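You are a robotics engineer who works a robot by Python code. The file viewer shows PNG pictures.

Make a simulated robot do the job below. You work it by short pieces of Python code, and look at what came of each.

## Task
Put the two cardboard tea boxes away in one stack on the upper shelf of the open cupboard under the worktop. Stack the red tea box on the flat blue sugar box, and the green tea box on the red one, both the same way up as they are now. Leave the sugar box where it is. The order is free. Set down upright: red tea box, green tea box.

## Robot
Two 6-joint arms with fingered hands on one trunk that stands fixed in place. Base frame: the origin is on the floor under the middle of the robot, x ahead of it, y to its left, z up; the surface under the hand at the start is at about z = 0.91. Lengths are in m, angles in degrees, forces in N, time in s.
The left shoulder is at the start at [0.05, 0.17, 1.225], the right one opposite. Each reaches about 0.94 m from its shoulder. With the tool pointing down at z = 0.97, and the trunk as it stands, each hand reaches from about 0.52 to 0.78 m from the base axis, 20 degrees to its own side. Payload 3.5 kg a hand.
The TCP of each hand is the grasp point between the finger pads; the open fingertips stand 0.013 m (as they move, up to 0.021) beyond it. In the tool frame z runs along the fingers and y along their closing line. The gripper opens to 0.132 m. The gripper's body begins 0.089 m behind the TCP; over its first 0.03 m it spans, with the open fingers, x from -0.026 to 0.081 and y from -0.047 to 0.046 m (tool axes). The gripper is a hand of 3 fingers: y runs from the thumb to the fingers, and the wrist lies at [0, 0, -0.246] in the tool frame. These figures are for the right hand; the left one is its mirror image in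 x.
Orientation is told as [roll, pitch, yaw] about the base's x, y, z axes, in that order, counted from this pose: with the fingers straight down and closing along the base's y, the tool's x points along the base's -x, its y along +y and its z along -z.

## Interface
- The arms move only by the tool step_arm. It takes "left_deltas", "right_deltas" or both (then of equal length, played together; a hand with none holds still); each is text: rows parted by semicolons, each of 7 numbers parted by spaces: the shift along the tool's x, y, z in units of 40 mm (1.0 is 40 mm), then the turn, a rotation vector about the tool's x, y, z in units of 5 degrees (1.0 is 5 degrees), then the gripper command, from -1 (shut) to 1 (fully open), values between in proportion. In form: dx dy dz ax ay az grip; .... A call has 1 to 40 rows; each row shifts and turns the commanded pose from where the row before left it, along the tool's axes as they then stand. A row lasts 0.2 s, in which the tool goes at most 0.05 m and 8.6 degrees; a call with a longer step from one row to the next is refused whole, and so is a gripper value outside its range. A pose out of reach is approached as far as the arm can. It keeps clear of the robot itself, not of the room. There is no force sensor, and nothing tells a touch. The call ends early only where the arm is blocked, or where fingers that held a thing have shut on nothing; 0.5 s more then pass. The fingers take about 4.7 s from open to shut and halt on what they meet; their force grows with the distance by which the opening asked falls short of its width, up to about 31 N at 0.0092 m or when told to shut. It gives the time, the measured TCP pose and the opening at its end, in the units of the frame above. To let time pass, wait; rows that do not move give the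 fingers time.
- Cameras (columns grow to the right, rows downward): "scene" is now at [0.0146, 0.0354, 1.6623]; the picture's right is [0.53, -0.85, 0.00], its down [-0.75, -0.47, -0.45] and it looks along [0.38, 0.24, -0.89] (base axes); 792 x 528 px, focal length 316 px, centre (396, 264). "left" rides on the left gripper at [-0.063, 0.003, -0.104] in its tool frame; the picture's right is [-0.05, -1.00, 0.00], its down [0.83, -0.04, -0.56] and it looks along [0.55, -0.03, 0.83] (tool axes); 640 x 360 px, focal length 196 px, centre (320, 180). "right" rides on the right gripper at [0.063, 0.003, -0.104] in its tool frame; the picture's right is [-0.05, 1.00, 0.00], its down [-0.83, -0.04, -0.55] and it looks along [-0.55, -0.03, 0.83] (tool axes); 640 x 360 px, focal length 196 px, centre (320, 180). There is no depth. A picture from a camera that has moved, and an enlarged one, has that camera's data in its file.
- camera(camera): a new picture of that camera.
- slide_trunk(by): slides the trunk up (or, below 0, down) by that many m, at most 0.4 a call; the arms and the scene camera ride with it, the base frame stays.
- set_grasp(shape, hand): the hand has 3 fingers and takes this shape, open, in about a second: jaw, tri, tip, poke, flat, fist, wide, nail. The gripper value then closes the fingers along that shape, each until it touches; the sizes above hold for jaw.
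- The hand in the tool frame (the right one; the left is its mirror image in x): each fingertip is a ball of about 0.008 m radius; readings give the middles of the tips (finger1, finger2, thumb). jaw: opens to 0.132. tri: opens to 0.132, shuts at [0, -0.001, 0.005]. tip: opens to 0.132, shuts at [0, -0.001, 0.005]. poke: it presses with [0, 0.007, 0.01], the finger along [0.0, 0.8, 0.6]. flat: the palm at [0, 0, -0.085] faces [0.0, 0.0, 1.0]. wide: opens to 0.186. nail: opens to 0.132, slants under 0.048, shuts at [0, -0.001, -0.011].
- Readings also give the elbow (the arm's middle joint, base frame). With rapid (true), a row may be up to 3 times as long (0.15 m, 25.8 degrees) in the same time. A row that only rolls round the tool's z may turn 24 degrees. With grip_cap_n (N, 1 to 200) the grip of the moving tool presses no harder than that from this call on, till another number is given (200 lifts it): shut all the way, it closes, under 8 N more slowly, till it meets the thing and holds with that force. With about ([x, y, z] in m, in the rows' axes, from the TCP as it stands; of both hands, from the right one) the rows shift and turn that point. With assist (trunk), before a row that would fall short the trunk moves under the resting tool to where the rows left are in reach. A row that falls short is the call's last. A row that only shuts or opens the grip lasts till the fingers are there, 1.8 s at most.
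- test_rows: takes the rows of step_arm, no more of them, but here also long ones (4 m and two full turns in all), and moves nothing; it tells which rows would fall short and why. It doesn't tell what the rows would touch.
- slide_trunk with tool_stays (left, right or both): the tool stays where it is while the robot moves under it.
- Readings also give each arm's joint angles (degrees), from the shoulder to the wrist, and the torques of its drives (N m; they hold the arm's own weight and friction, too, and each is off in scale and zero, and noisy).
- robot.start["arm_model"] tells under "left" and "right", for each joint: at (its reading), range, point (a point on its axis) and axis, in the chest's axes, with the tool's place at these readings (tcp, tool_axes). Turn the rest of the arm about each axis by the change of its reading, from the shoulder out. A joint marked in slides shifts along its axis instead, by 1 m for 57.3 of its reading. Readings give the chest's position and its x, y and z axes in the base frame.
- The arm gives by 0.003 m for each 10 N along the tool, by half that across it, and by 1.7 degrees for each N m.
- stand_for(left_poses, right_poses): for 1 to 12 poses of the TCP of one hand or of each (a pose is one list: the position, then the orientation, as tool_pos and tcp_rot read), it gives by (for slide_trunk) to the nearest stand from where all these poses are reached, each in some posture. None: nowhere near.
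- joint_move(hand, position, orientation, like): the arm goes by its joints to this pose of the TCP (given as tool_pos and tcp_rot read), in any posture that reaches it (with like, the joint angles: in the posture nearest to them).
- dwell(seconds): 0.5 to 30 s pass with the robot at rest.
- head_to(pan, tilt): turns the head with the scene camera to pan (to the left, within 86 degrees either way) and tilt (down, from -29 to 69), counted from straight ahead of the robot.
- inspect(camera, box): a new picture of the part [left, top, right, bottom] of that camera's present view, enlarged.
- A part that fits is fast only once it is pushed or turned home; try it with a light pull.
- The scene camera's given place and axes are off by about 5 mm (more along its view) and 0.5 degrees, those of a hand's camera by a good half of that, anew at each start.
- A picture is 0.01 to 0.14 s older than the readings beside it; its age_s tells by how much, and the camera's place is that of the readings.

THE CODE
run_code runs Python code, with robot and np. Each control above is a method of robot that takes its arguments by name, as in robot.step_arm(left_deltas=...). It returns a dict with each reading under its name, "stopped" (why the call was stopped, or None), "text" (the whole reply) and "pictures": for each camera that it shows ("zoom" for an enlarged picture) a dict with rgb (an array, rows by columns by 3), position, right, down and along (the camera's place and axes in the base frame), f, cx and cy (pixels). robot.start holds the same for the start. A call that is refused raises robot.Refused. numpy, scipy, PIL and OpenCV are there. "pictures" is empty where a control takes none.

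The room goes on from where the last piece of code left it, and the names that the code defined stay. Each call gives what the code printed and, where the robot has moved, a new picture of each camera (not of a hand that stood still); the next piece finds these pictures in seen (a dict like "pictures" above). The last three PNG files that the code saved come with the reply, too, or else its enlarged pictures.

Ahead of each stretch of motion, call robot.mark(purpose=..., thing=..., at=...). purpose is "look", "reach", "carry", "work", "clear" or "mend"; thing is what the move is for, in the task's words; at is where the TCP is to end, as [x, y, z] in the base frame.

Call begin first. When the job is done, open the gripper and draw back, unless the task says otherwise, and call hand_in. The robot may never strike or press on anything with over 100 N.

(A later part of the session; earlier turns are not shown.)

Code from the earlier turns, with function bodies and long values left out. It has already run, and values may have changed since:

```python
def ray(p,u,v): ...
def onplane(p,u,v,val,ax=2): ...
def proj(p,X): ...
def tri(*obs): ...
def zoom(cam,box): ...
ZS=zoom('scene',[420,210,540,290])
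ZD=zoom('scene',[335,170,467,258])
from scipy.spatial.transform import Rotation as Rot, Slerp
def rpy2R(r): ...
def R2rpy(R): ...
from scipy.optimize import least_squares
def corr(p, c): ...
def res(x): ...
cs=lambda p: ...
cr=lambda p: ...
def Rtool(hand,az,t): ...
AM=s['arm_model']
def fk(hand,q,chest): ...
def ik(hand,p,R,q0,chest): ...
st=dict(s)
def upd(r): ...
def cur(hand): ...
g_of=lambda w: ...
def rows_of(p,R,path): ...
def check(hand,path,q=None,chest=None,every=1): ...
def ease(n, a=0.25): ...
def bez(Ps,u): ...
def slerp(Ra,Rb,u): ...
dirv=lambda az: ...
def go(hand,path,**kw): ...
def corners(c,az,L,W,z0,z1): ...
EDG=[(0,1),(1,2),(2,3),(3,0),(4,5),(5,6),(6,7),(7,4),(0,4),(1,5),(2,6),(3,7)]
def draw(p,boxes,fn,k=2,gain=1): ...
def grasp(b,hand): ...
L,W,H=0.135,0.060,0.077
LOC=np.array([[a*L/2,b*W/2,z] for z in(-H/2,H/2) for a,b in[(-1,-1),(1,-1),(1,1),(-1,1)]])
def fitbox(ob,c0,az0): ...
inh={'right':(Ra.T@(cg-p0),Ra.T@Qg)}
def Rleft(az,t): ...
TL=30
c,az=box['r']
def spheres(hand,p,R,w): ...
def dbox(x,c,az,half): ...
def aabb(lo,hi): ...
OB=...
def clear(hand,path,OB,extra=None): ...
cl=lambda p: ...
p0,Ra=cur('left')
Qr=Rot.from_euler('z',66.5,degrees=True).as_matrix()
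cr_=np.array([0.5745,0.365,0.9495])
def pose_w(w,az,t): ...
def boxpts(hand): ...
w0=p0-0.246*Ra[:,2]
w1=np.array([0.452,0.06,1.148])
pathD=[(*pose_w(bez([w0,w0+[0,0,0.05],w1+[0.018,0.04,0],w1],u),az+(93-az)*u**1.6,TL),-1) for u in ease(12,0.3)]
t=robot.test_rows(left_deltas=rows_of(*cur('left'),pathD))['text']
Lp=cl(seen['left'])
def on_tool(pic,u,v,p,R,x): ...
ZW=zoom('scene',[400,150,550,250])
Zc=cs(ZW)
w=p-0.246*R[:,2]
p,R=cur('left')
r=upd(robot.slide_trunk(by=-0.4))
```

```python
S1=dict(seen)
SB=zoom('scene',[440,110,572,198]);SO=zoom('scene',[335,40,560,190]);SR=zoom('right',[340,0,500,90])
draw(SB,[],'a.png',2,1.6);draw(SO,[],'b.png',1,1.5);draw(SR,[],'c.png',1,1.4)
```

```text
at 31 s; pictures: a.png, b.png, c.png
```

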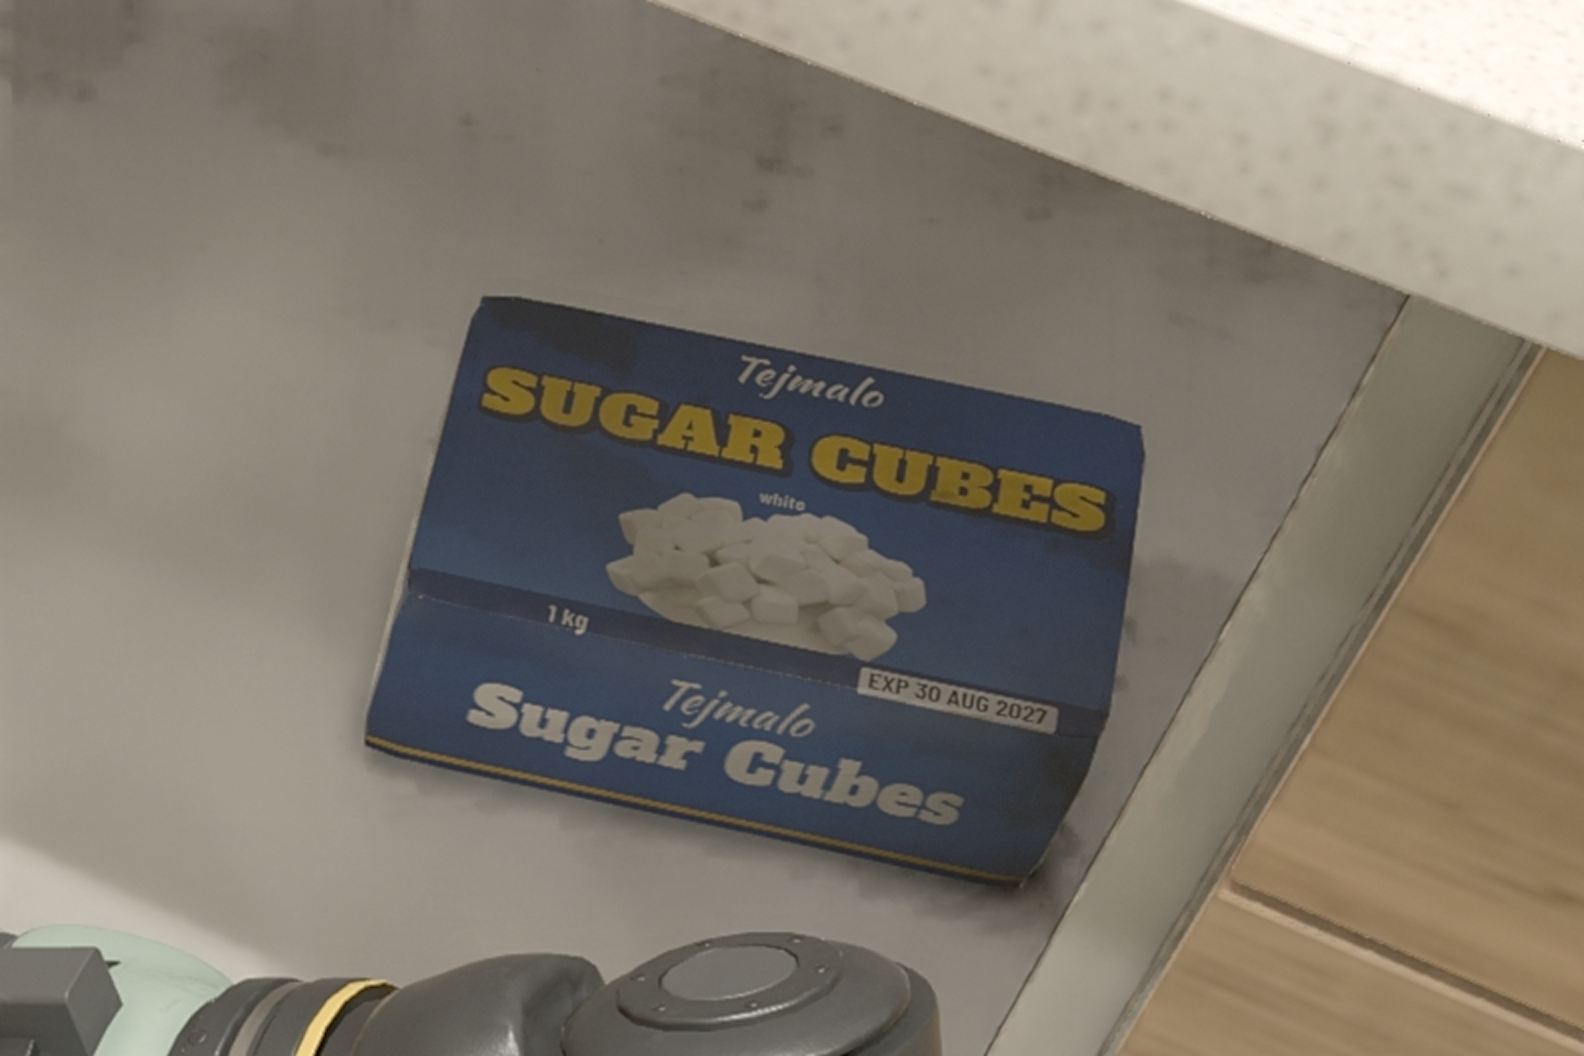

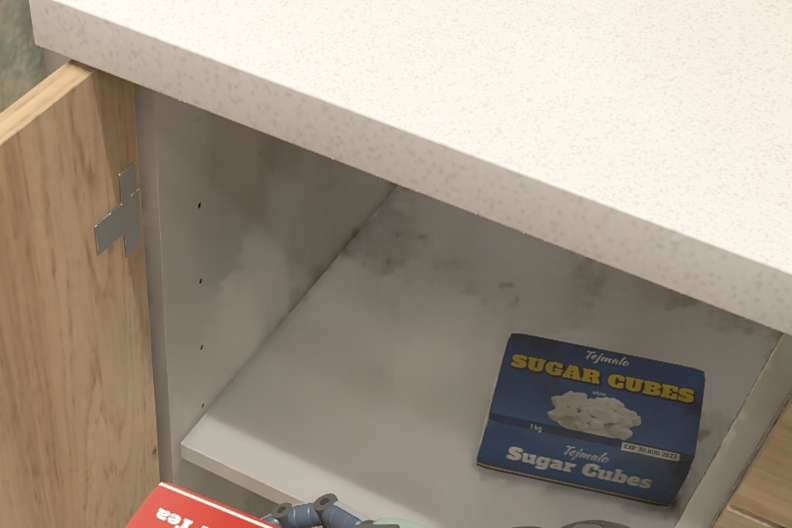

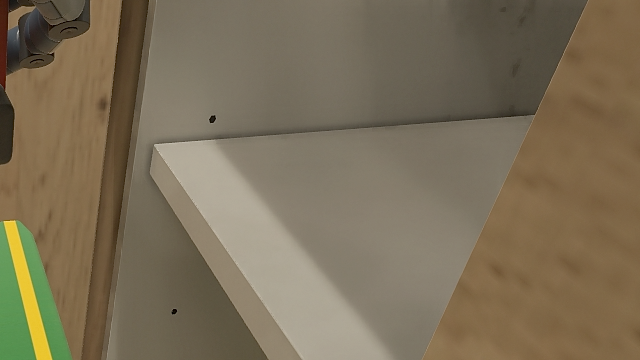

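```python
print('shelf corner',*tri((cs(SO),181,443),(cr(SR),155,144),(cl(S1['left']),196,90),(cs(ZD),327,388)))
print(' scene+right',*tri((cs(SO),181,443),(cr(SR),155,144)),' scene+left',*tri((cs(SO),181,443),(cl(S1['left']),196,90)),' scene2',*tri((cs(SO),181,443),(cs(ZD),327,388)))
print('hole',*tri((cs(SO),203,405),(cr(SR),212,119),(cl(S1['left']),167,97),(cs(ZD),354,341)))
print('sugar bl',*tri((cs(SB),365/2,746/2),(cs(ZS),202,198)),'tl',*tri((cs(SB),408/2,592/2),(cs(ZS),213,155)))
print('wt corner',*tri((cs(SO),34,44),(cs(ZD),171,92)))
print('top of wall',onplane(cs(SB),1408/2,297/2,0.587,0),onplane(cs(SO),153,92,0.587,0))
def fs(x,zs):
    B=corners(x[:2],x[2],x[3],x[4],zs,x[5])
    return np.concatenate([proj(cs(SB),B[i])-np.array(uv)/2 for i,uv in[(3,(364,748)),(0,(1025,888)),(7,(407,592)),(4,(1102,737)),(5,(1146,422)),(6,(481,291))]])
for zs in(0.515,0.52,0.525):
    so=least_squares(fs,[0.79,0.14,16,0.11,0.17,0.57],args=(zs,),x_scale=[.01,.01,1,.01,.01,.01]);print(zs,so.x,np.abs(so.fun).max())
```

```text
shelf corner [0.6012 0.4373 0.5241] [0.0013, 0.0018, 0.001, 0.0015]
 scene+right [0.6018 0.4385 0.5243] [0.0012, 0.0012]  scene+left [0.6025 0.4391 0.5226] [0.0007, 0.0007]  scene2 [0.5969 0.4353 0.5288] [0.0005, 0.0005]
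hole [0.6387 0.438  0.5359] [0.0013, 0.0016, 0.0015, 0.0019]
sugar bl [0.7104 0.2044 0.5293] [0.0001, 0.0001] tl [0.7068 0.2043 0.5849] [0.0002, 0.0002]
wt corner [0.5232 0.4761 0.8859] [0.0, 0.0]
top of wall [0.587  0.0335 0.8389] [0.587  0.4395 0.8375]
0.515 [ 0.7991  0.1419 15.8841  0.1091  0.1689  0.5685] 1.1762491822809125
0.52 [ 0.7939  0.1412 15.8841  0.1084  0.1677  0.5732] 1.1762492078090645
0.525 [ 0.7886  0.1405 15.8841  0.1077  0.1666  0.5778] 1.1762492513325924
at 31 s; pictures: none, as the robot has not moved
```

```python
SC=np.array([0.790,0.1407]);ST=0.577;SAZ=15.9
Bs=corners(SC,SAZ,0.108,0.167,0.524,ST)
OB.update(lwall=aabb([0.567,0.438,0.15],[1.1,0.457,0.88]),shelf=aabb([0.60,0.03,0.506],[1.1,0.44,0.524]),sugar=([*SC,0.5505],SAZ,np.array([0.054,0.0835,0.0265])),rail=aabb([0.585,0.03,0.84],[0.7,0.44,0.88]),
 drawers=aabb([0.565,-1,0.15],[1.2,0.013,0.88]),rwall=aabb([0.585,0.0,0.15],[1.2,0.034,0.88]))
def tool_for(hand,c,az):
    Q=Rot.from_euler('z',az,degrees=True).as_matrix();R=Q@inh[hand][1].T
    return np.array(c)-R@inh[hand][0],R
PAZ=8
pP,RP=tool_for('left',[*SC,ST+H/2],PAZ);print(pP,R2rpy(RP))
p0,Ra=cur('left');w0=p0-0.246*Ra[:,2];w1=pP+[0,0,0.016]-0.246*RP[:,2]
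pathE=[]
for u in ease(20,0.3):
    R=slerp(Ra,RP,u);w=bez([w0,w0+[0.01,0.01,0.03],w1+[-0.06,-0.01,0.018],w1],u)
    pathE.append((w+0.246*R[:,2],R,-1))
check('left',pathE,every=2);clear('left',pathE,OB,boxpts('left'))
t=robot.test_rows(left_deltas=rows_of(*cur('left'),pathE))['text'];print(t)
```

```text
[0.7748 0.1313 0.6232] [   0.7   60.1 -172.9]
0 [0.445 0.272 0.626] wrist [0.454 0.059 0.748] [-15.5  79.4  -0.    0.3 -56.8 -99.8  17.8] 
2 [0.464 0.273 0.63 ] wrist [0.455 0.06  0.753] [-15.2  80.1   0.    0.4 -58.1 -96.   14.6] 
4 [0.499 0.274 0.637] wrist [0.46  0.064 0.76 ] [-14.5  81.1  -0.    0.5 -59.8 -88.9   9.2] 
6 [0.55  0.268 0.644] wrist [0.469 0.071 0.767] [-13.3  82.1  -0.    0.8 -60.8 -78.4   2.1] 
8 [0.602 0.255 0.648] wrist [0.482 0.079 0.771] [-12.   82.9  -0.    1.4 -60.3 -67.2  -5.3] 
10 [0.652 0.234 0.65 ] wrist [0.498 0.087 0.773] [-10.5  83.3   0.    2.2 -58.  -55.9 -13.3] 
12 [0.697 0.207 0.649] wrist [0.516 0.095 0.772] [ -9.2  83.5   0.    3.1 -53.2 -44.9 -23. ] 
14 [0.736 0.175 0.646] wrist [0.536 0.102 0.769] [ -8.   83.3  -0.    4.2 -45.  -35.2 -35.6] 
16 [0.76  0.149 0.642] wrist [0.552 0.106 0.765] [ -7.3  83.1  -0.    5.1 -35.5 -29.2 -47.9] 
18 [0.773 0.134 0.64 ] wrist [0.561 0.108 0.762] [ -7.   82.9   0.    5.6 -28.5 -26.4 -56.5] 
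19 [0.775 0.131 0.639] wrist [0.563 0.108 0.762] [ -6.9  82.9  -0.    5.7 -26.9 -26.  -58.3] 
{'top': (0.063, 12), 'door': (0.072, 5), 'drawers': (0.047, 19), 'handles': (0.128, 0), 'lwall': (0.08, 6), 'shelf': (0.068, 19), 'sugar': (0.015, 19), 'rail': (0.036, 17), 'rwall': (0.026, 19)}
every row is in reach
left fingertips at the last pose, as now bent (base frame): [[0.777, 0.1, 0.627], [0.789, 0.102, 0.648], [0.773, 0.177, 0.638]]
at 31 s; pictures: scene
```

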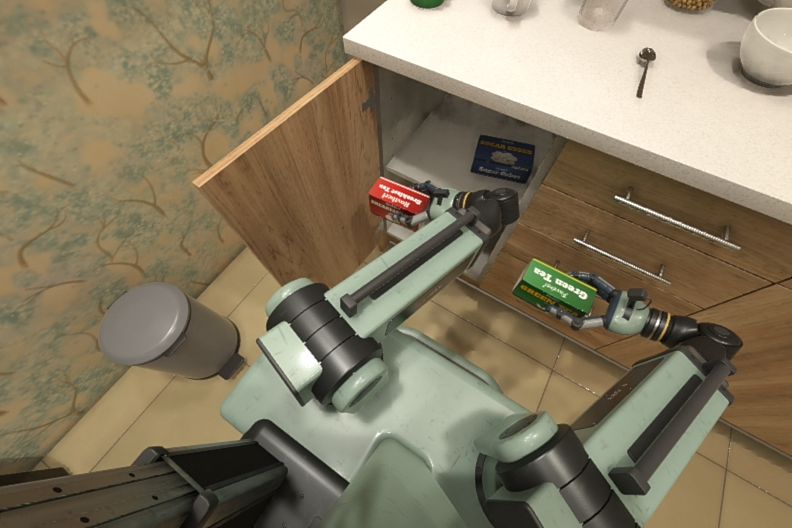

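```python
robot.mark(purpose='carry',thing='red tea box',at=[float(v) for v in pP])
r=go('left',pathE)
def held(hand):
    p,R=cur(hand);return LOC@(R@inh[hand][1]).T+p+R@inh[hand][0]
LH=robot.camera(camera='left')['pictures']['left'];SB2=zoom('scene',[440,110,572,198])
draw(cl(LH),[Bs,held('left')],'a.png',2,1.5);draw(cs(SB2),[Bs,held('left')],'b.png',1,1.5)
```

```text
stopped None | pos [0.7731 0.1324 0.6394] err [-0.0017  0.0011  0.0002] rot err [-0.21  0.07 -0.05] | width 0.0595 | q [-6.7, 83.1, 0.0, 5.7, -26.1, -26.0, -59.1] | tips [[-0.0119, 0.0318, 0.0056], [0.0117, 0.032, 0.0045], [0.0007, -0.0447, 0.0035]] chest [0.0003, 0.0009, 0.8256]
at 36 s; pictures: scene, left, a.png, b.png
```

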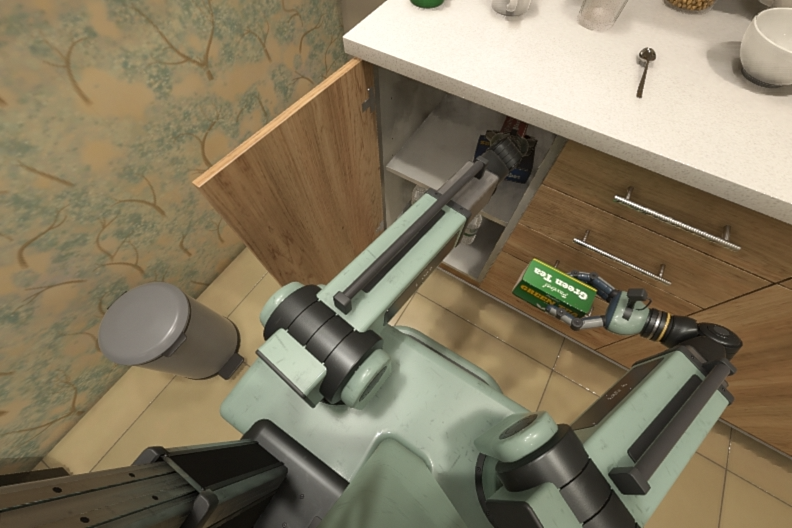

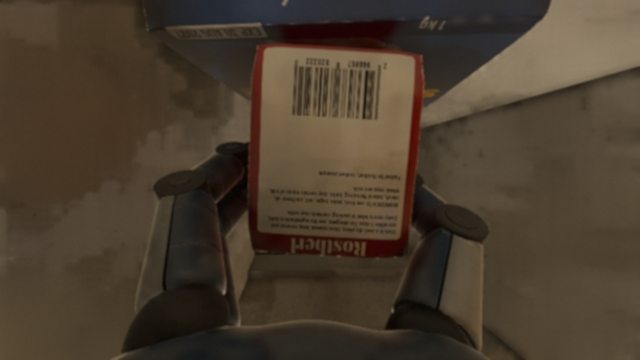

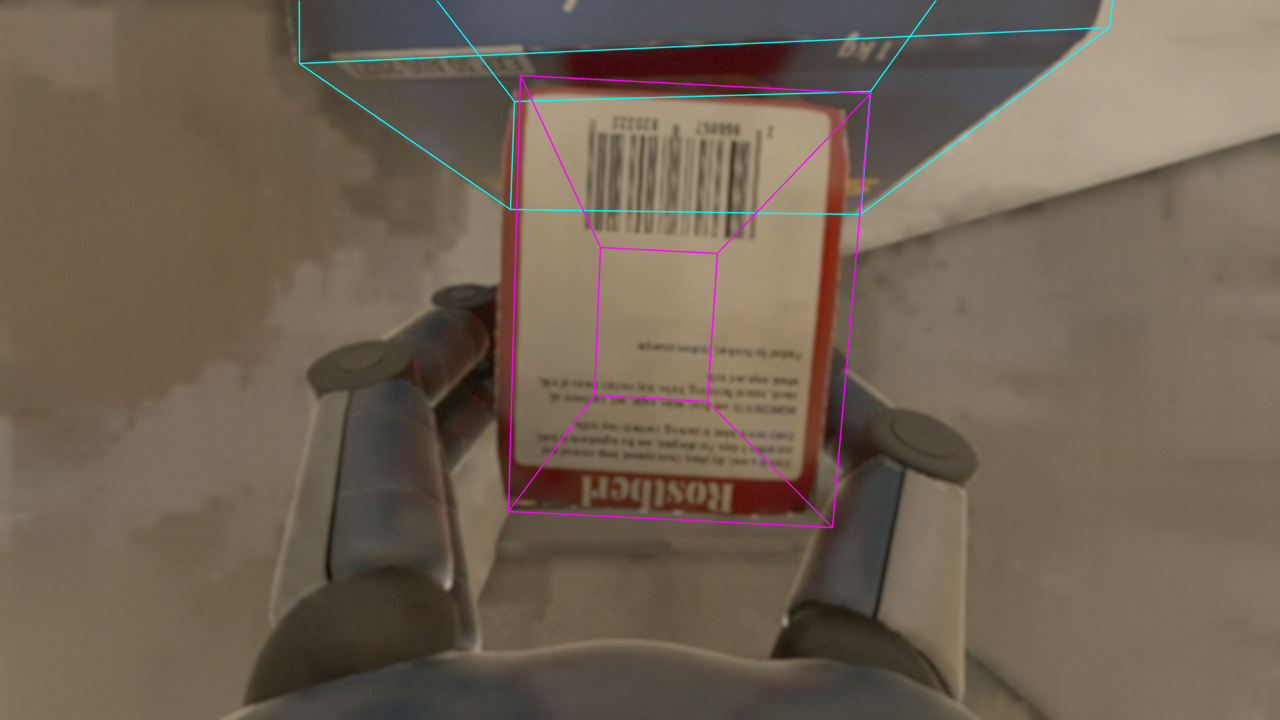

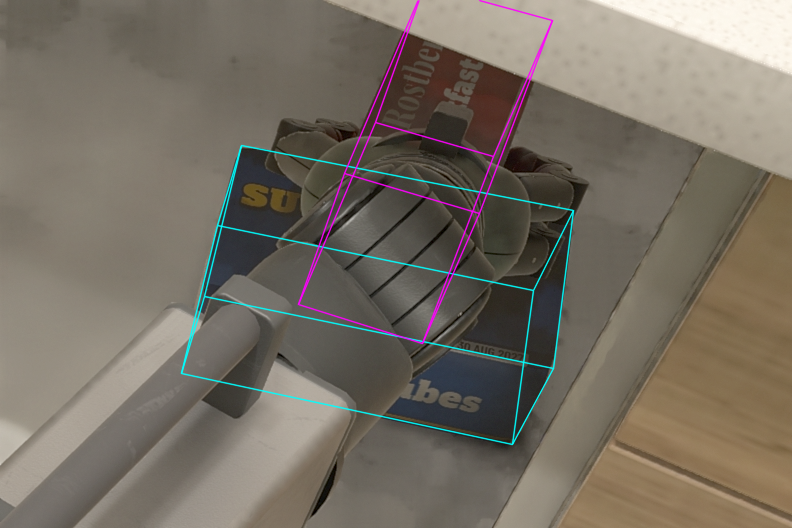

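```python
p0,Ra=cur('left');pT=pP+[0,0.001,-0.0012]
path=[(p0+(pT-p0)*u,slerp(Ra,RP,u),-1) for u in(0.35,0.7,0.9,1)]
robot.mark(purpose='carry',thing='red tea box',at=[float(v) for v in pT])
t0=st['left_joint torques']
r=go('left',path);print(t0,r['left_joint torques'])
LH2=robot.camera(camera='left')['pictures']['left']
draw(cl(LH2),[Bs,held('left')],'a.png',2,1.5)
print(held('left'))
```

```text
stopped None | pos [0.7763 0.1322 0.6252] err [ 0.0015 -0.0001  0.0032] rot err [0.15 0.02 0.06] | width 0.0594 | q [-6.8, 81.4, 0.0, 5.9, -28.1, -24.7, -57.2] | tips [[-0.0119, 0.0318, 0.0056], [0.0117, 0.032, 0.0045], [0.0007, -0.0447, 0.0035]] chest [-0.0, 0.0009, 0.8257]
[0.33, 14.08, -0.04, -3.6, -0.27, 1.07, -0.02] [-0.65, 10.69, 0.04, -2.79, -0.14, 0.19, -0.09]
[[0.7289 0.1026 0.5789]
 [0.8625 0.1215 0.5789]
 [0.8541 0.1809 0.5791]
 [0.7204 0.162  0.5791]
 [0.7289 0.1024 0.6559]
 [0.8625 0.1213 0.6559]
 [0.8541 0.1807 0.6561]
 [0.7205 0.1618 0.6561]]
at 37 s; pictures: scene, left, a.png
```

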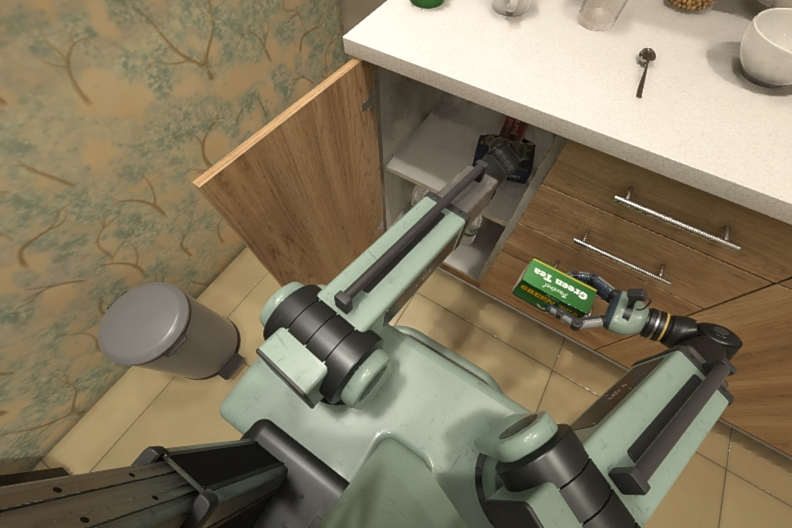

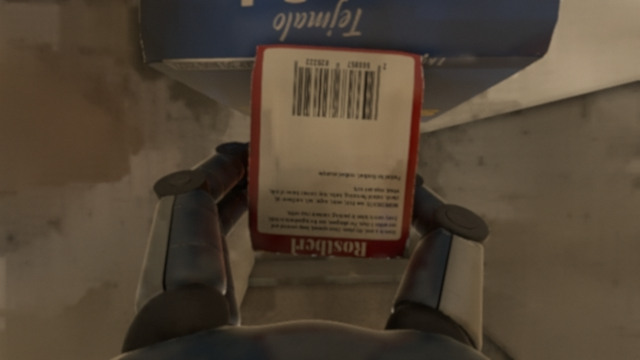

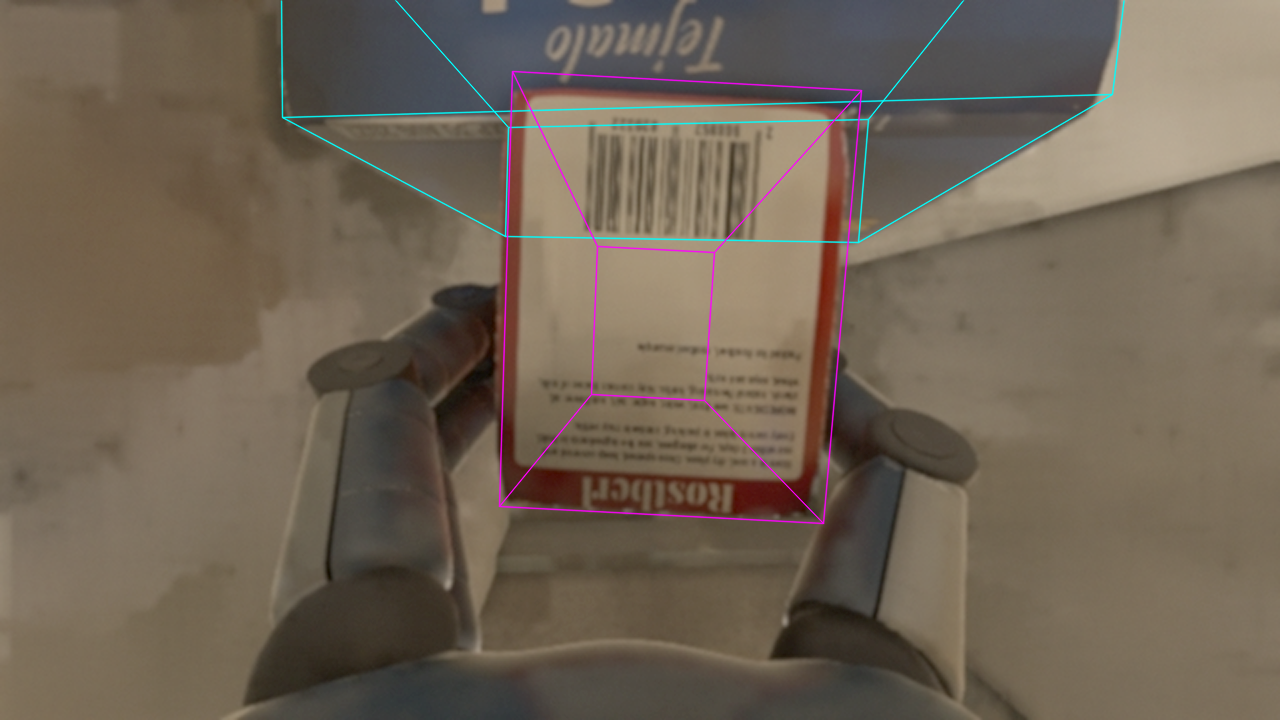

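```python
Bred=held('left');RC=Bred.mean(0)
OB['red']=(RC,8,np.array([L,W+0.003,H])/2)
p0,Ra=cur('left');w0=p0-0.246*Ra[:,2]
gO=g_of(0.095)
wk=np.array([0.445,0.325,0.79]);Rk=Rtool('right',-15,62)
wa=w0-0.085*dirv(6.5)+[0,0.008,0.006]
def pl_(u):
    # first third straight back, then a swing to the side
    if u<0.3:
        k=u/0.3;w=w0+(wa-w0)*k;R=Ra
    else:
        k=(u-0.3)/0.7;w=bez([wa,wa+[-0.012,0.01,0.003],[0.482,0.23,0.785],wk],k);R=slerp(Ra,Rk,k)
    return w+0.246*R[:,2],R
pathF=[(*pl_(u),gO) for u in ease(20,0.2)]
check('left',pathF,every=2);clear('left',pathF,OB);clear('left',pathF[7:],OB)
print(robot.test_rows(left_deltas=rows_of(*cur('left'),pathF))['text'])
def plan_green(c,az,hover=0.016):
    pQ,RQ=tool_for('right',c,az)
    p1,Rb=cur('right');v0=p1-0.246*Rb[:,2];v1=pQ+[0,0,hover]-0.246*RQ[:,2]
    from scipy.interpolate import CubicSpline,PchipInterpolator
    K=np.array([v0,[0.449,-0.27,0.712],[0.464,-0.17,0.728],[0.462,-0.07,0.755],[0.464,0.015,0.782],[0.492,0.072,v1[2]+0.004],v1])
    uu=np.array([0,0.16,0.32,0.49,0.68,0.85,1]);cw=CubicSpline(uu,K);cr2=PchipInterpolator(uu,[0,0,0.03,0.17,0.48,0.78,1])
    out=[]
    for u in ease(28,0.22):
        R=slerp(Rb,RQ,float(cr2(u)));out.append((cw(u)+0.246*R[:,2],R,-1))
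    return out,pQ,RQ
pathG,pQ,RQ=plan_green(RC+[0,0,H],8)
check('right',pathG,every=2);clear('right',pathG,OB,boxpts('right'))
SL=spheres('left',*pathF[-1][:2],0.095)+[(np.array([0.05,0.17,0.826])*(1-k)+wk*k,0.06) for k in np.linspace(0.3,0.85,6)]
print('hands',min(np.linalg.norm(a-b)-ra-rb for p,R,g in pathG for a,ra in spheres('right',p,R,0.06)+boxpts('right')(p,R) for b,rb in SL))
```

```text
0 [0.773 0.132 0.625] wrist [0.561 0.108 0.748] [ -6.9  81.4  -0.    5.7 -28.7 -24.7 -56.5] 
2 [0.754 0.132 0.627] wrist [0.542 0.108 0.749] [ -7.2  81.2  -0.    4.7 -29.4 -24.7 -55.7] 
4 [0.722 0.131 0.629] wrist [0.51  0.107 0.752] [ -7.8  80.9   0.    2.8 -30.7 -24.7 -54.1] 
6 [0.689 0.13  0.629] wrist [0.479 0.108 0.754] [ -8.3  80.5  -0.    1.1 -30.1 -25.1 -54.8] 
8 [0.673 0.134 0.613] wrist [0.475 0.124 0.758] [ -6.2  81.   -0.    0.7 -15.5 -28.5 -71.9] 
10 [0.656 0.154 0.601] wrist [0.473 0.155 0.765] [ -2.   81.8  -0.    0.4  -2.3 -33.7 -88.7] 
12 [0.637 0.186 0.592] wrist [0.471 0.197 0.774] [   3.6   82.9   -0.     0.3    7.6  -40.9 -103.3] 
14 [0.612 0.226 0.585] wrist [0.465 0.245 0.782] [  10.2   84.    -0.     0.2   14.   -49.4 -115.6] 
16 [0.581 0.267 0.578] wrist [0.455 0.293 0.788] [  16.9   84.8   -0.     0.3   17.3  -57.7 -125.5] 
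18 [0.56  0.291 0.574] wrist [0.447 0.32  0.79 ] [  20.7   85.1    0.     0.3   18.1  -62.4 -130.6] 
19 [0.557 0.295 0.573] wrist [0.445 0.325 0.79 ] [  21.4   85.1   -0.     0.3   18.2  -63.2 -131.5] 
{'top': (0.07, 14), 'door': (0.065, 19), 'drawers': (0.043, 6), 'handles': (0.163, 4), 'lwall': (0.072, 19), 'shelf': (0.037, 14), 'sugar': (0.025, 0), 'rail': (0.05, 0), 'rwall': (0.022, 6), 'red': (0.006, 0)}
{'top': (0.07, 7), 'door': (0.065, 12), 'drawers': (0.044, 0), 'handles': (0.169, 0), 'lwall': (0.072, 12), 'shelf': (0.037, 7), 'sugar': (0.044, 2), 'rail': (0.087, 6), 'rwall': (0.023, 0), 'red': (0.031, 0)}
every row is in reach
left fingertips at the last pose, as now bent (base frame): [[0.541, 0.266, 0.56], [0.561, 0.261, 0.571], [0.571, 0.338, 0.567]]
0 [ 0.418 -0.129  0.625] wrist [ 0.411 -0.363  0.701] [  28.2   73.    -0.     0.5   63.7 -108.5  -25.6] 
2 [ 0.428 -0.109  0.627] wrist [ 0.422 -0.343  0.703] [  25.    73.3    0.     0.5   65.1 -105.9  -23.9] 
4 [ 0.444 -0.072  0.632] wrist [ 0.438 -0.306  0.708] [  19.4   73.9   -0.     0.4   67.3 -101.2  -21.1] 
6 [ 0.46  -0.019  0.638] wrist [ 0.453 -0.253  0.714] [ 11.7  74.8   0.    0.4  69.9 -94.5 -17.5] 
8 [0.474 0.037 0.647] wrist [ 0.462 -0.197  0.723] [  3.8  75.9  -0.    0.3  72.3 -86.4 -13.5] 
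10 [0.489 0.092 0.659] wrist [ 0.465 -0.141  0.735] [ -3.9  77.6   0.    0.3  74.1 -77.   -9. ] 
12 [0.513 0.14  0.673] wrist [ 0.463 -0.088  0.749] [-11.1  79.6  -0.    0.4  74.8 -64.6  -3.1] 
14 [0.546 0.176 0.688] wrist [ 0.461 -0.042  0.764] [-17.3  81.8   0.    0.8  73.4 -50.7   4.1] 
16 [0.593 0.191 0.701] wrist [ 0.462 -0.002  0.777] [-22.1  83.6  -0.    1.5  67.4 -35.   15.1] 
18 [0.639 0.192 0.71 ] wrist [0.468 0.032 0.787] [-25.8  85.1   0.    2.6  51.  -21.5  35.3] 
20 [0.686 0.18  0.716] wrist [0.484 0.062 0.792] [-28.1  86.   -0.    4.2   7.9 -14.2  81.5] 
22 [0.728 0.161 0.718] wrist [0.507 0.085 0.794] [-29.1  86.4   0.    5.9 -33.4 -17.4 125. ] 
24 [0.758 0.145 0.716] wrist [0.529 0.096 0.792] [-29.   86.4   0.    7.3 -48.  -21.9 140.9] 
26 [0.774 0.135 0.714] wrist [0.543 0.101 0.79 ] [-28.8  86.3  -0.    8.2 -53.  -24.4 146.6] 
27 [0.778 0.133 0.714] wrist [0.546 0.101 0.789] [-28.7  86.3  -0.    8.4 -53.8 -24.9 147.5] 
{'top': (0.042, 23), 'door': (0.156, 15), 'drawers': (0.022, 9), 'handles': (0.005, 5), 'lwall': (0.157, 16), 'shelf': (0.116, 12), 'sugar': (0.094, 18), 'rail': (0.006, 22), 'rwall': (0.026, 27), 'red': (0.015, 27)}
hands 0.0018797691118497897
at 37 s; pictures: scene
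```

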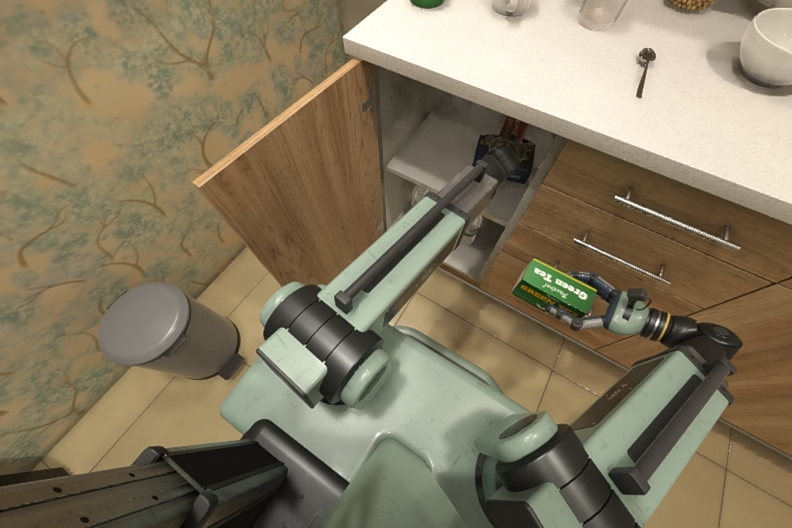

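```python
from scipy.interpolate import CubicSpline,PchipInterpolator
def plan_green(c,az,hover=0.014):
    pQ,RQ=tool_for('right',c,az)
    p1,Rb=cur('right');v0=p1-0.246*Rb[:,2];v1=pQ+[0,0,hover]-0.246*RQ[:,2]
    K=np.array([v0,[0.441,-0.27,0.700],[0.455,-0.17,0.706],[0.453,-0.07,0.738],[0.456,0.012,0.775],[0.49,0.072,v1[2]+0.002],v1])
    uu=np.array([0,0.16,0.32,0.49,0.68,0.85,1]);cw=CubicSpline(uu,K);cr2=PchipInterpolator(uu,[0,-0.025,0.0,0.16,0.50,0.80,1])
    out=[]
    for u in ease(30,0.22):
        R=slerp(Rb,RQ,float(cr2(u)));out.append((cw(u)+0.246*R[:,2],R,-1))
    return out,pQ,RQ
pathG,pQ,RQ=plan_green(RC+[0,0,H],8)
check('right',pathG,every=2);clear('right',pathG,OB,boxpts('right'))
SRr=[x for p,R,g in pathG for x in spheres('right',p,R,0.06)+boxpts('right')(p,R)]
A_=np.array([a for a,_ in SRr]);ra=np.array([b for _,b in SRr])
for wk,az_,t_ in [([0.44,0.33,0.78],0,80),([0.437,0.34,0.78],0,85),([0.425,0.335,0.72],0,70),([0.41,0.335,0.675],0,60),([0.41,0.335,0.675],5,65)]:
    wk=np.array(wk);pk,Rk=pose_w(wk,az_,t_)
    SL=spheres('left',pk,Rk,0.095)+[(np.array([0.05,0.17,0.826])*(1-k)+wk*k,0.055) for k in np.linspace(0.3,0.85,6)]
    print(wk,az_,t_,np.linalg.norm(wk-[0.05,0.17,0.826]),'hands',min((np.linalg.norm(A_-b,axis=1)-ra-rb).min() for b,rb in SL));clear('left',[(pk,Rk,gO)],OB)
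```

```text
0 [ 0.416 -0.13   0.624] wrist [ 0.411 -0.364  0.7  ] [  28.3   72.9    0.     0.5   63.5 -108.7  -25.8] 
2 [ 0.421 -0.112  0.625] wrist [ 0.418 -0.346  0.701] [  25.6   72.9    0.     0.4   64.4 -106.9  -24.8] 
4 [ 0.429 -0.079  0.625] wrist [ 0.429 -0.313  0.701] [  20.8   72.8    0.     0.2   66.  -103.4  -23.3] 
6 [ 0.44  -0.032  0.624] wrist [ 0.442 -0.266  0.7  ] [ 13.8  72.6   0.    0.2  68.4 -97.5 -21. ] 
8 [0.452 0.02  0.625] wrist [ 0.451 -0.214  0.701] [  6.3  72.7  -0.    0.1  71.  -90.2 -18.1] 
10 [0.463 0.073 0.632] wrist [ 0.455 -0.161  0.708] [ -1.2  73.7  -0.    0.1  73.4 -82.1 -14.6] 
12 [0.485 0.122 0.646] wrist [ 0.455 -0.11   0.722] [ -8.3  75.7  -0.    0.1  75.5 -70.9  -9.2] 
14 [0.516 0.161 0.664] wrist [ 0.453 -0.064  0.741] [-14.7  78.3  -0.    0.3  75.9 -57.8  -2.6] 
16 [0.558 0.182 0.682] wrist [ 0.451 -0.026  0.758] [-19.7  80.9  -0.    0.7  73.2 -42.8   6.2] 
18 [0.606 0.186 0.697] wrist [0.455 0.008 0.773] [-23.7  83.2   0.    1.4  63.8 -27.7  20.4] 
20 [0.652 0.181 0.708] wrist [0.466 0.039 0.784] [-26.7  84.7  -0.    2.7  38.4 -16.5  49.2] 
22 [0.697 0.169 0.713] wrist [0.486 0.068 0.789] [-28.6  85.7  -0.    4.4 -11.9 -14.  102.3] 
24 [0.735 0.155 0.714] wrist [0.51  0.088 0.79 ] [-29.2  86.1   0.    6.2 -40.5 -18.7 132.6] 
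26 [0.761 0.143 0.713] wrist [0.531 0.098 0.789] [-29.1  86.1  -0.    7.5 -50.1 -22.5 143.3] 
28 [0.775 0.135 0.712] wrist [0.543 0.101 0.788] [-28.8  86.1   0.    8.2 -53.6 -24.4 147.2] 
29 [0.778 0.133 0.712] wrist [0.546 0.101 0.787] [-28.7  86.1   0.    8.4 -54.2 -24.8 147.9] 
{'top': (0.045, 25), 'door': (0.159, 16), 'drawers': (0.038, 10), 'handles': (0.019, 6), 'lwall': (0.163, 17), 'shelf': (0.105, 14), 'sugar': (0.086, 19), 'rail': (0.009, 24), 'rwall': (0.026, 29), 'red': (0.013, 29)}
[0.44 0.33 0.78] 0 80 0.4240471671878024 hands 0.029246050485396472
{'top': (0.087, 0), 'door': (0.039, 0), 'drawers': (0.259, 0), 'handles': (0.363, 0), 'lwall': (0.088, 0), 'shelf': (0.094, 0), 'sugar': (0.219, 0), 'rail': (0.112, 0), 'rwall': (0.246, 0), 'red': (0.243, 0)}
[0.437 0.34  0.78 ] 0 85 0.4251881936272455 hands 0.04645376923889237
{'top': (0.089, 0), 'door': (0.031, 0), 'drawers': (0.275, 0), 'handles': (0.375, 0), 'lwall': (0.105, 0), 'shelf': (0.118, 0), 'sugar': (0.246, 0), 'rail': (0.115, 0), 'rwall': (0.264, 0), 'red': (0.268, 0)}
[0.425 0.335 0.72 ] 0 70 0.42318553850527546 hands 0.04769582791253116
{'top': (0.144, 0), 'door': (0.033, 0), 'drawers': (0.259, 0), 'handles': (0.366, 0), 'lwall': (0.063, 0), 'shelf': (0.069, 0), 'sugar': (0.199, 0), 'rail': (0.155, 0), 'rwall': (0.242, 0), 'red': (0.235, 0)}
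[0.41  0.335 0.675] 0 60 0.42382307629481425 hands 0.06347527872714648
{'top': (0.191, 0), 'door': (0.032, 0), 'drawers': (0.256, 0), 'handles': (0.366, 0), 'lwall': (0.046, 0), 'shelf': (0.057, 0), 'sugar': (0.183, 0), 'rail': (0.196, 0), 'rwall': (0.238, 0), 'red': (0.227, 0)}
[0.41  0.335 0.675] 5 65 0.42382307629481425 hands 0.07304100487587095
{'top': (0.191, 0), 'door': (0.025, 0), 'drawers': (0.267, 0), 'handles': (0.374, 0), 'lwall': (0.057, 0), 'shelf': (0.074, 0), 'sugar': (0.203, 0), 'rail': (0.196, 0), 'rwall': (0.25, 0), 'red': (0.245, 0)}
at 37 s; pictures: none, as the robot has not moved
```

```python
print('ceiling?',onplane(cl(S1['left']),5,337,0.438,1),onplane(cl(S1['left']),120,339,0.438,1))
wk=np.array([0.428,0.33,0.725]);Rk=Rtool('right',0,70)
def pl_(u):
    if u<0.3:
        k=u/0.3;w=w0+(wa-w0)*k;R=Ra
    else:
        k=(u-0.3)/0.7;w=bez([wa,wa+[-0.018,0.012,0.005],[0.475,0.24,0.765],wk],k);R=slerp(Ra,Rk,k)
    return w+0.246*R[:,2],R
pathF=[(*pl_(u),gO) for u in ease(20,0.2)]
check('left',pathF,every=4);clear('left',pathF,OB)
t=robot.test_rows(left_deltas=rows_of(*cur('left'),pathF))['text'];print(t)
draw(S1['left'],[],'a.png',2,1.8)
```

```text
ceiling? [0.857  0.438  0.8708] [0.71   0.438  0.8793]
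0 [0.773 0.132 0.625] wrist [0.561 0.108 0.748] [ -6.9  81.4  -0.    5.7 -28.7 -24.7 -56.5] 
4 [0.722 0.131 0.629] wrist [0.51  0.107 0.752] [ -7.8  80.9   0.    2.8 -30.7 -24.7 -54.1] 
8 [0.665 0.144 0.605] wrist [0.472 0.126 0.757] [ -6.   80.7  -0.    0.6 -18.  -30.4 -67.5] 
12 [0.614 0.212 0.561] wrist [0.463 0.202 0.755] [  4.5  80.3  -0.    0.    0.8 -42.3 -92.1] 
16 [0.543 0.302 0.512] wrist [0.441 0.3   0.737] [  18.3   77.7    0.     0.1    8.6  -54.6 -111.2] 
19 [0.512 0.33  0.494] wrist [0.428 0.33  0.725] [  22.9   76.1   -0.     0.1    9.1  -57.9 -116.5] 
{'top': (0.084, 4), 'door': (0.038, 19), 'drawers': (0.043, 5), 'handles': (0.163, 4), 'lwall': (0.063, 18), 'shelf': (0.005, 14), 'sugar': (0.025, 0), 'rail': (0.05, 0), 'rwall': (0.022, 5), 'red': (0.006, 0)}
left hand would fall short: row 13, 19 (row 13: joint 3 at its end (1 is at the shoulder); short by 0.028 m and 3.0 degrees; another posture of the arm reaches the last pose; with assist the robot looks for a place from which the rows are in reach)
left fingertips at the last pose, as now bent (base frame): [[0.503, 0.298, 0.482], [0.525, 0.298, 0.49], [0.514, 0.375, 0.487]]
at 37 s; pictures: scene, a.png
```

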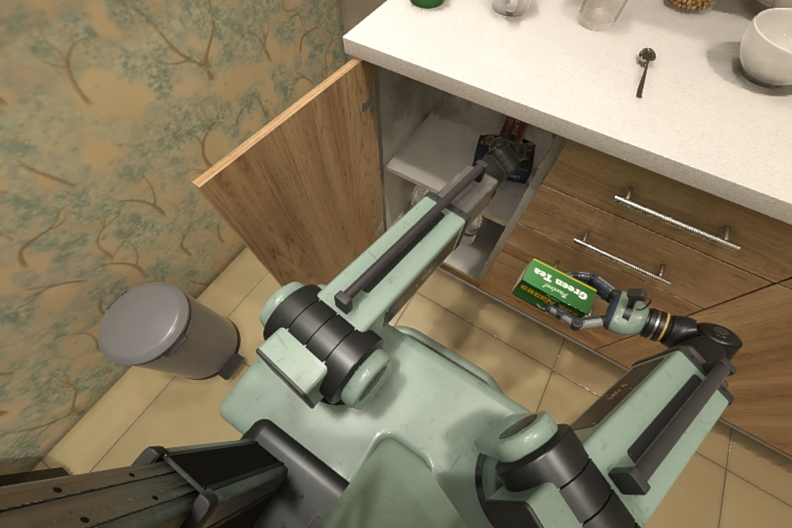

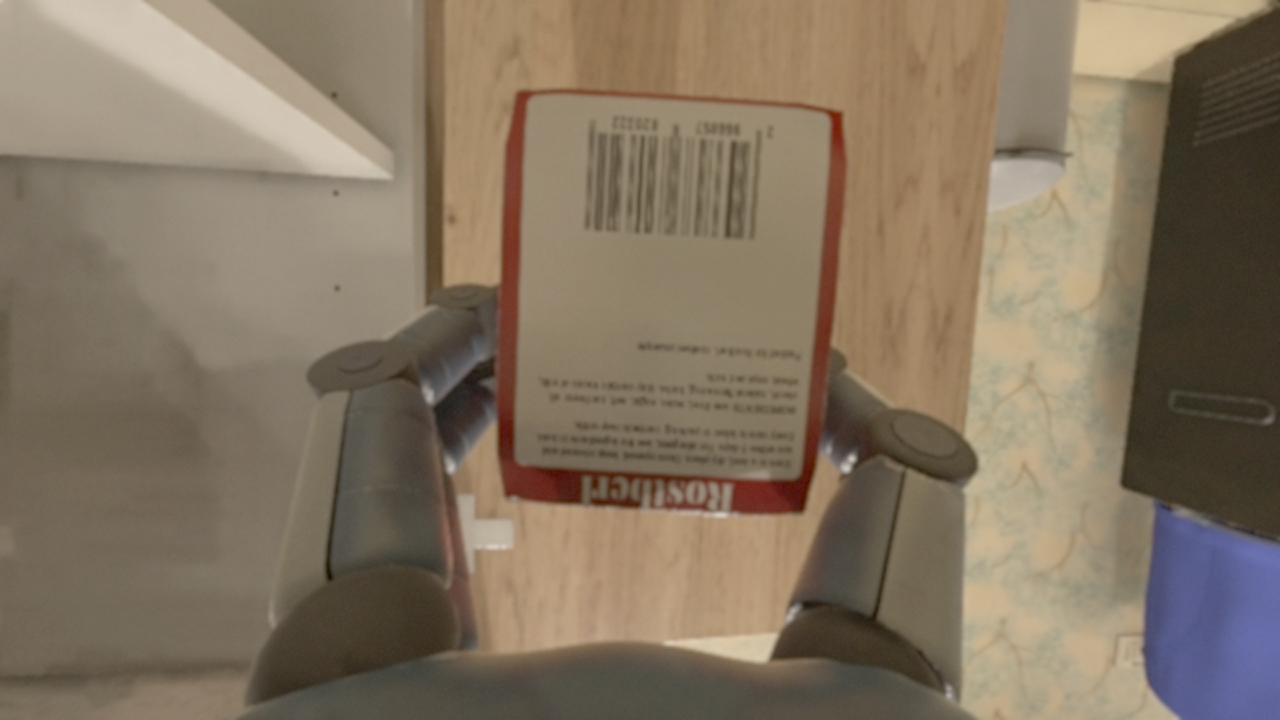

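```python
def out_r(hand,w,rmin=0.427):
    sh=np.array(st['chest position'])+AM[hand]['point'][1];d=w-sh;n=np.linalg.norm(d)
    return w if n>=rmin else sh+d*rmin/n
OB['rail']=aabb([0.585,0.03,0.858],[0.7,0.44,0.88])
wk=np.array([0.438,0.336,0.762]);Rk=Rtool('right',0,80)
def pl_(u):
    if u<0.3:
        k=u/0.3;w=w0+(wa-w0)*k;R=Ra
    else:
        k=(u-0.3)/0.7;w=bez([wa,wa+[-0.012,0.012,0.012],[0.478,0.24,0.785],wk],k);R=slerp(Ra,Rk,k)
    return out_r('left',w)+0.246*R[:,2],R
pathF=[(*pl_(u),gO) for u in ease(20,0.2)]
check('left',pathF,every=4);clear('left',pathF,OB)
SL=spheres('left',*pathF[-1][:2],0.095)+[(np.array([0.05,0.17,0.826])*(1-k)+wk*k,0.055) for k in np.linspace(0.3,0.85,6)]
print('hands',min((np.linalg.norm(A_-b,axis=1)-ra-rb).min() for b,rb in SL))
t=robot.test_rows(left_deltas=rows_of(*cur('left'),pathF))['text'];print(t)
dmin=min(dbox(x,*OB[k])-r_ for p,R,g in pathF for x,r_ in spheres('left',p,R,0.095) for k in('shelf','sugar','door'))
if t.startswith('every row') and dmin>0.018:
    robot.mark(purpose='clear',thing='red tea box',at=[float(v) for v in pathF[-1][0]])
    r=go('left',[(p0,Ra,gO)])
```

```text
0 [0.773 0.132 0.625] wrist [0.561 0.108 0.748] [ -6.9  81.4  -0.    5.7 -28.7 -24.7 -56.5] 
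4 [0.722 0.131 0.629] wrist [0.51  0.107 0.752] [ -7.8  80.9   0.    2.8 -30.7 -24.7 -54.1] 
8 [0.663 0.144 0.604] wrist [0.475 0.126 0.761] [ -6.   81.4  -0.    0.7 -16.3 -32.9 -69.1] 
12 [0.604 0.213 0.564] wrist [0.472 0.204 0.771] [  4.5  82.6  -0.    0.4   0.5 -50.1 -92. ] 
16 [0.517 0.306 0.531] wrist [0.451 0.304 0.768] [  18.5   82.1    0.     0.4    4.8  -67.4 -109.1] 
19 [0.481 0.336 0.52 ] wrist [0.438 0.336 0.762] [  23.1   81.3   -0.     0.4    4.1  -72.2 -114.1] 
{'top': (0.076, 12), 'door': (0.033, 19), 'drawers': (0.043, 5), 'handles': (0.163, 4), 'lwall': (0.08, 17), 'shelf': (0.018, 12), 'sugar': (0.025, 0), 'rail': (0.068, 0), 'rwall': (0.022, 5), 'red': (0.006, 0)}
hands 0.04291863600795577
every row is in reach
left fingertips at the last pose, as now bent (base frame): [[0.471, 0.304, 0.51], [0.494, 0.304, 0.514], [0.482, 0.381, 0.513]]
at 37 s; pictures: scene
```

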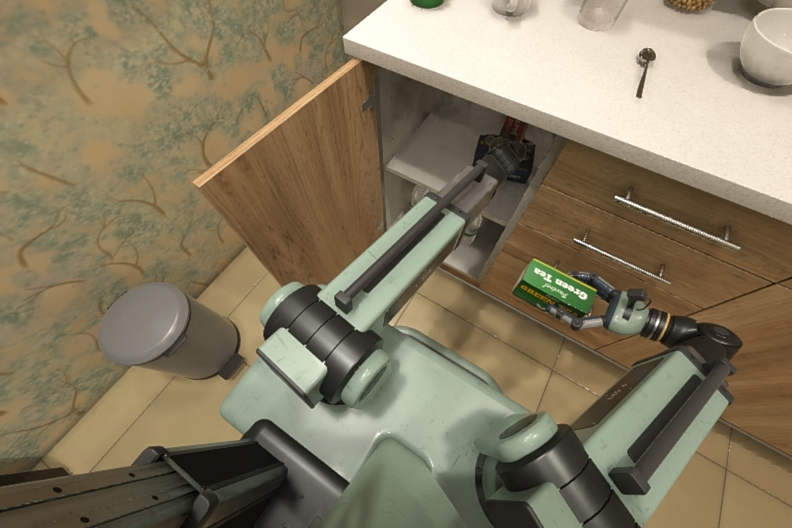

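```python
wk=np.array([0.438,0.336,0.772])
def pl_(u):
    if u<0.3:
        k=u/0.3;w=w0+(wa-w0)*k;R=Ra
    else:
        k=(u-0.3)/0.7;w=bez([wa,wa+[-0.012,0.012,0.02],[0.478,0.24,0.80],wk],k);R=slerp(Ra,Rk,k)
    return out_r('left',w)+0.246*R[:,2],R
pathF=[(*pl_(u),gO) for u in ease(20,0.2)]
clear('left',pathF,OB)
robot.mark(purpose='clear',thing='red tea box',at=[float(v) for v in pathF[-1][0]])
r=go('left',[(p0,Ra,gO)]);print(r['left_joint torques'])
```

```text
{'top': (0.066, 12), 'door': (0.033, 19), 'drawers': (0.043, 5), 'handles': (0.163, 4), 'lwall': (0.078, 17), 'shelf': (0.026, 13), 'sugar': (0.025, 0), 'rail': (0.068, 0), 'rwall': (0.022, 5), 'red': (0.006, 0)}
stopped None | pos [0.7753 0.1329 0.6229] err [-0.001   0.0007 -0.0023] rot err [ 0.03  0.2  -0.01] | width 0.101 | q [-6.8, 81.3, 0.0, 5.9, -28.2, -24.7, -57.2] | tips [[-0.0124, 0.0557, 0.0056], [0.012, 0.0564, 0.0053], [0.0, -0.0628, 0.0041]] chest [0.0002, 0.0009, 0.8256]
[0.19, 12.71, 0.03, -3.72, -0.11, 0.93, -0.08]
at 39 s; pictures: scene, left
```

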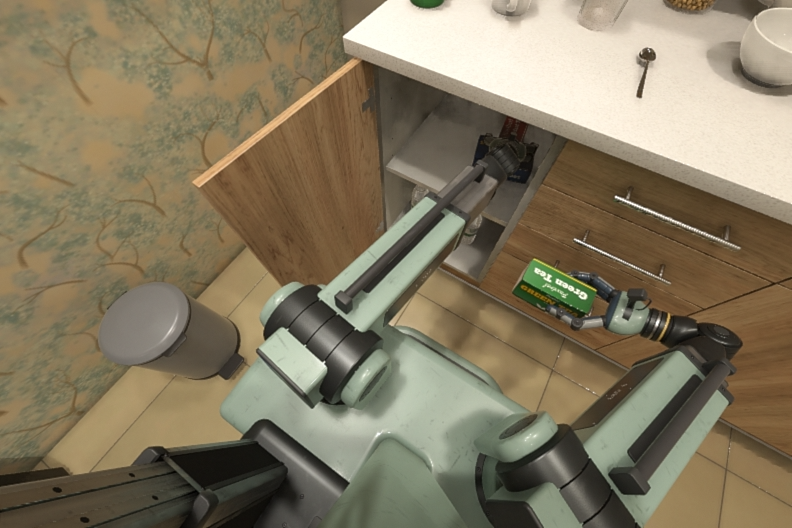

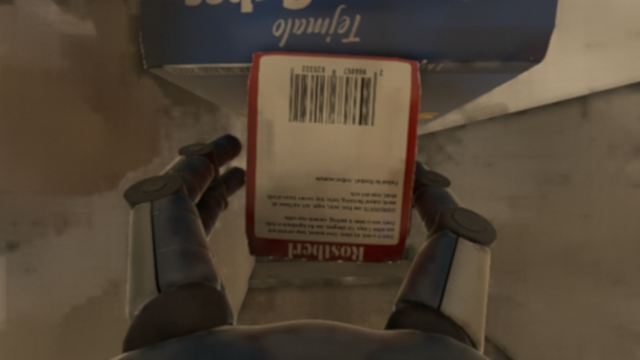

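```python
LRel=seen['left']
t=robot.test_rows(left_deltas=rows_of(*cur('left'),pathF))['text'];print(t)
if t.startswith('every row'):
    r=go('left',pathF)
    SB3=zoom('scene',[440,100,572,188]);draw(cs(SB3),[Bs,Bred],'a.png',2,1.6)
    draw(SB3,[],'b.png',2,1.6)
```

```text
every row is in reach
left fingertips at the last pose, as now bent (base frame): [[0.473, 0.28, 0.521], [0.497, 0.28, 0.525], [0.485, 0.399, 0.524]]
stopped None | pos [0.483  0.3368 0.5293] err [ 0.0008  0.0002 -0.0002] rot err [-0.2  -0.3  -0.04] | width 0.0965 | q [23.3, 82.7, 0.0, 0.4, 4.4, -73.3, -114.3] | tips [[-0.0124, 0.0557, 0.0056], [0.012, 0.0564, 0.0053], [0.0, -0.0568, 0.0039]] chest [-0.0, 0.0011, 0.8256]
at 43 s; pictures: scene, left, a.png, b.png
```

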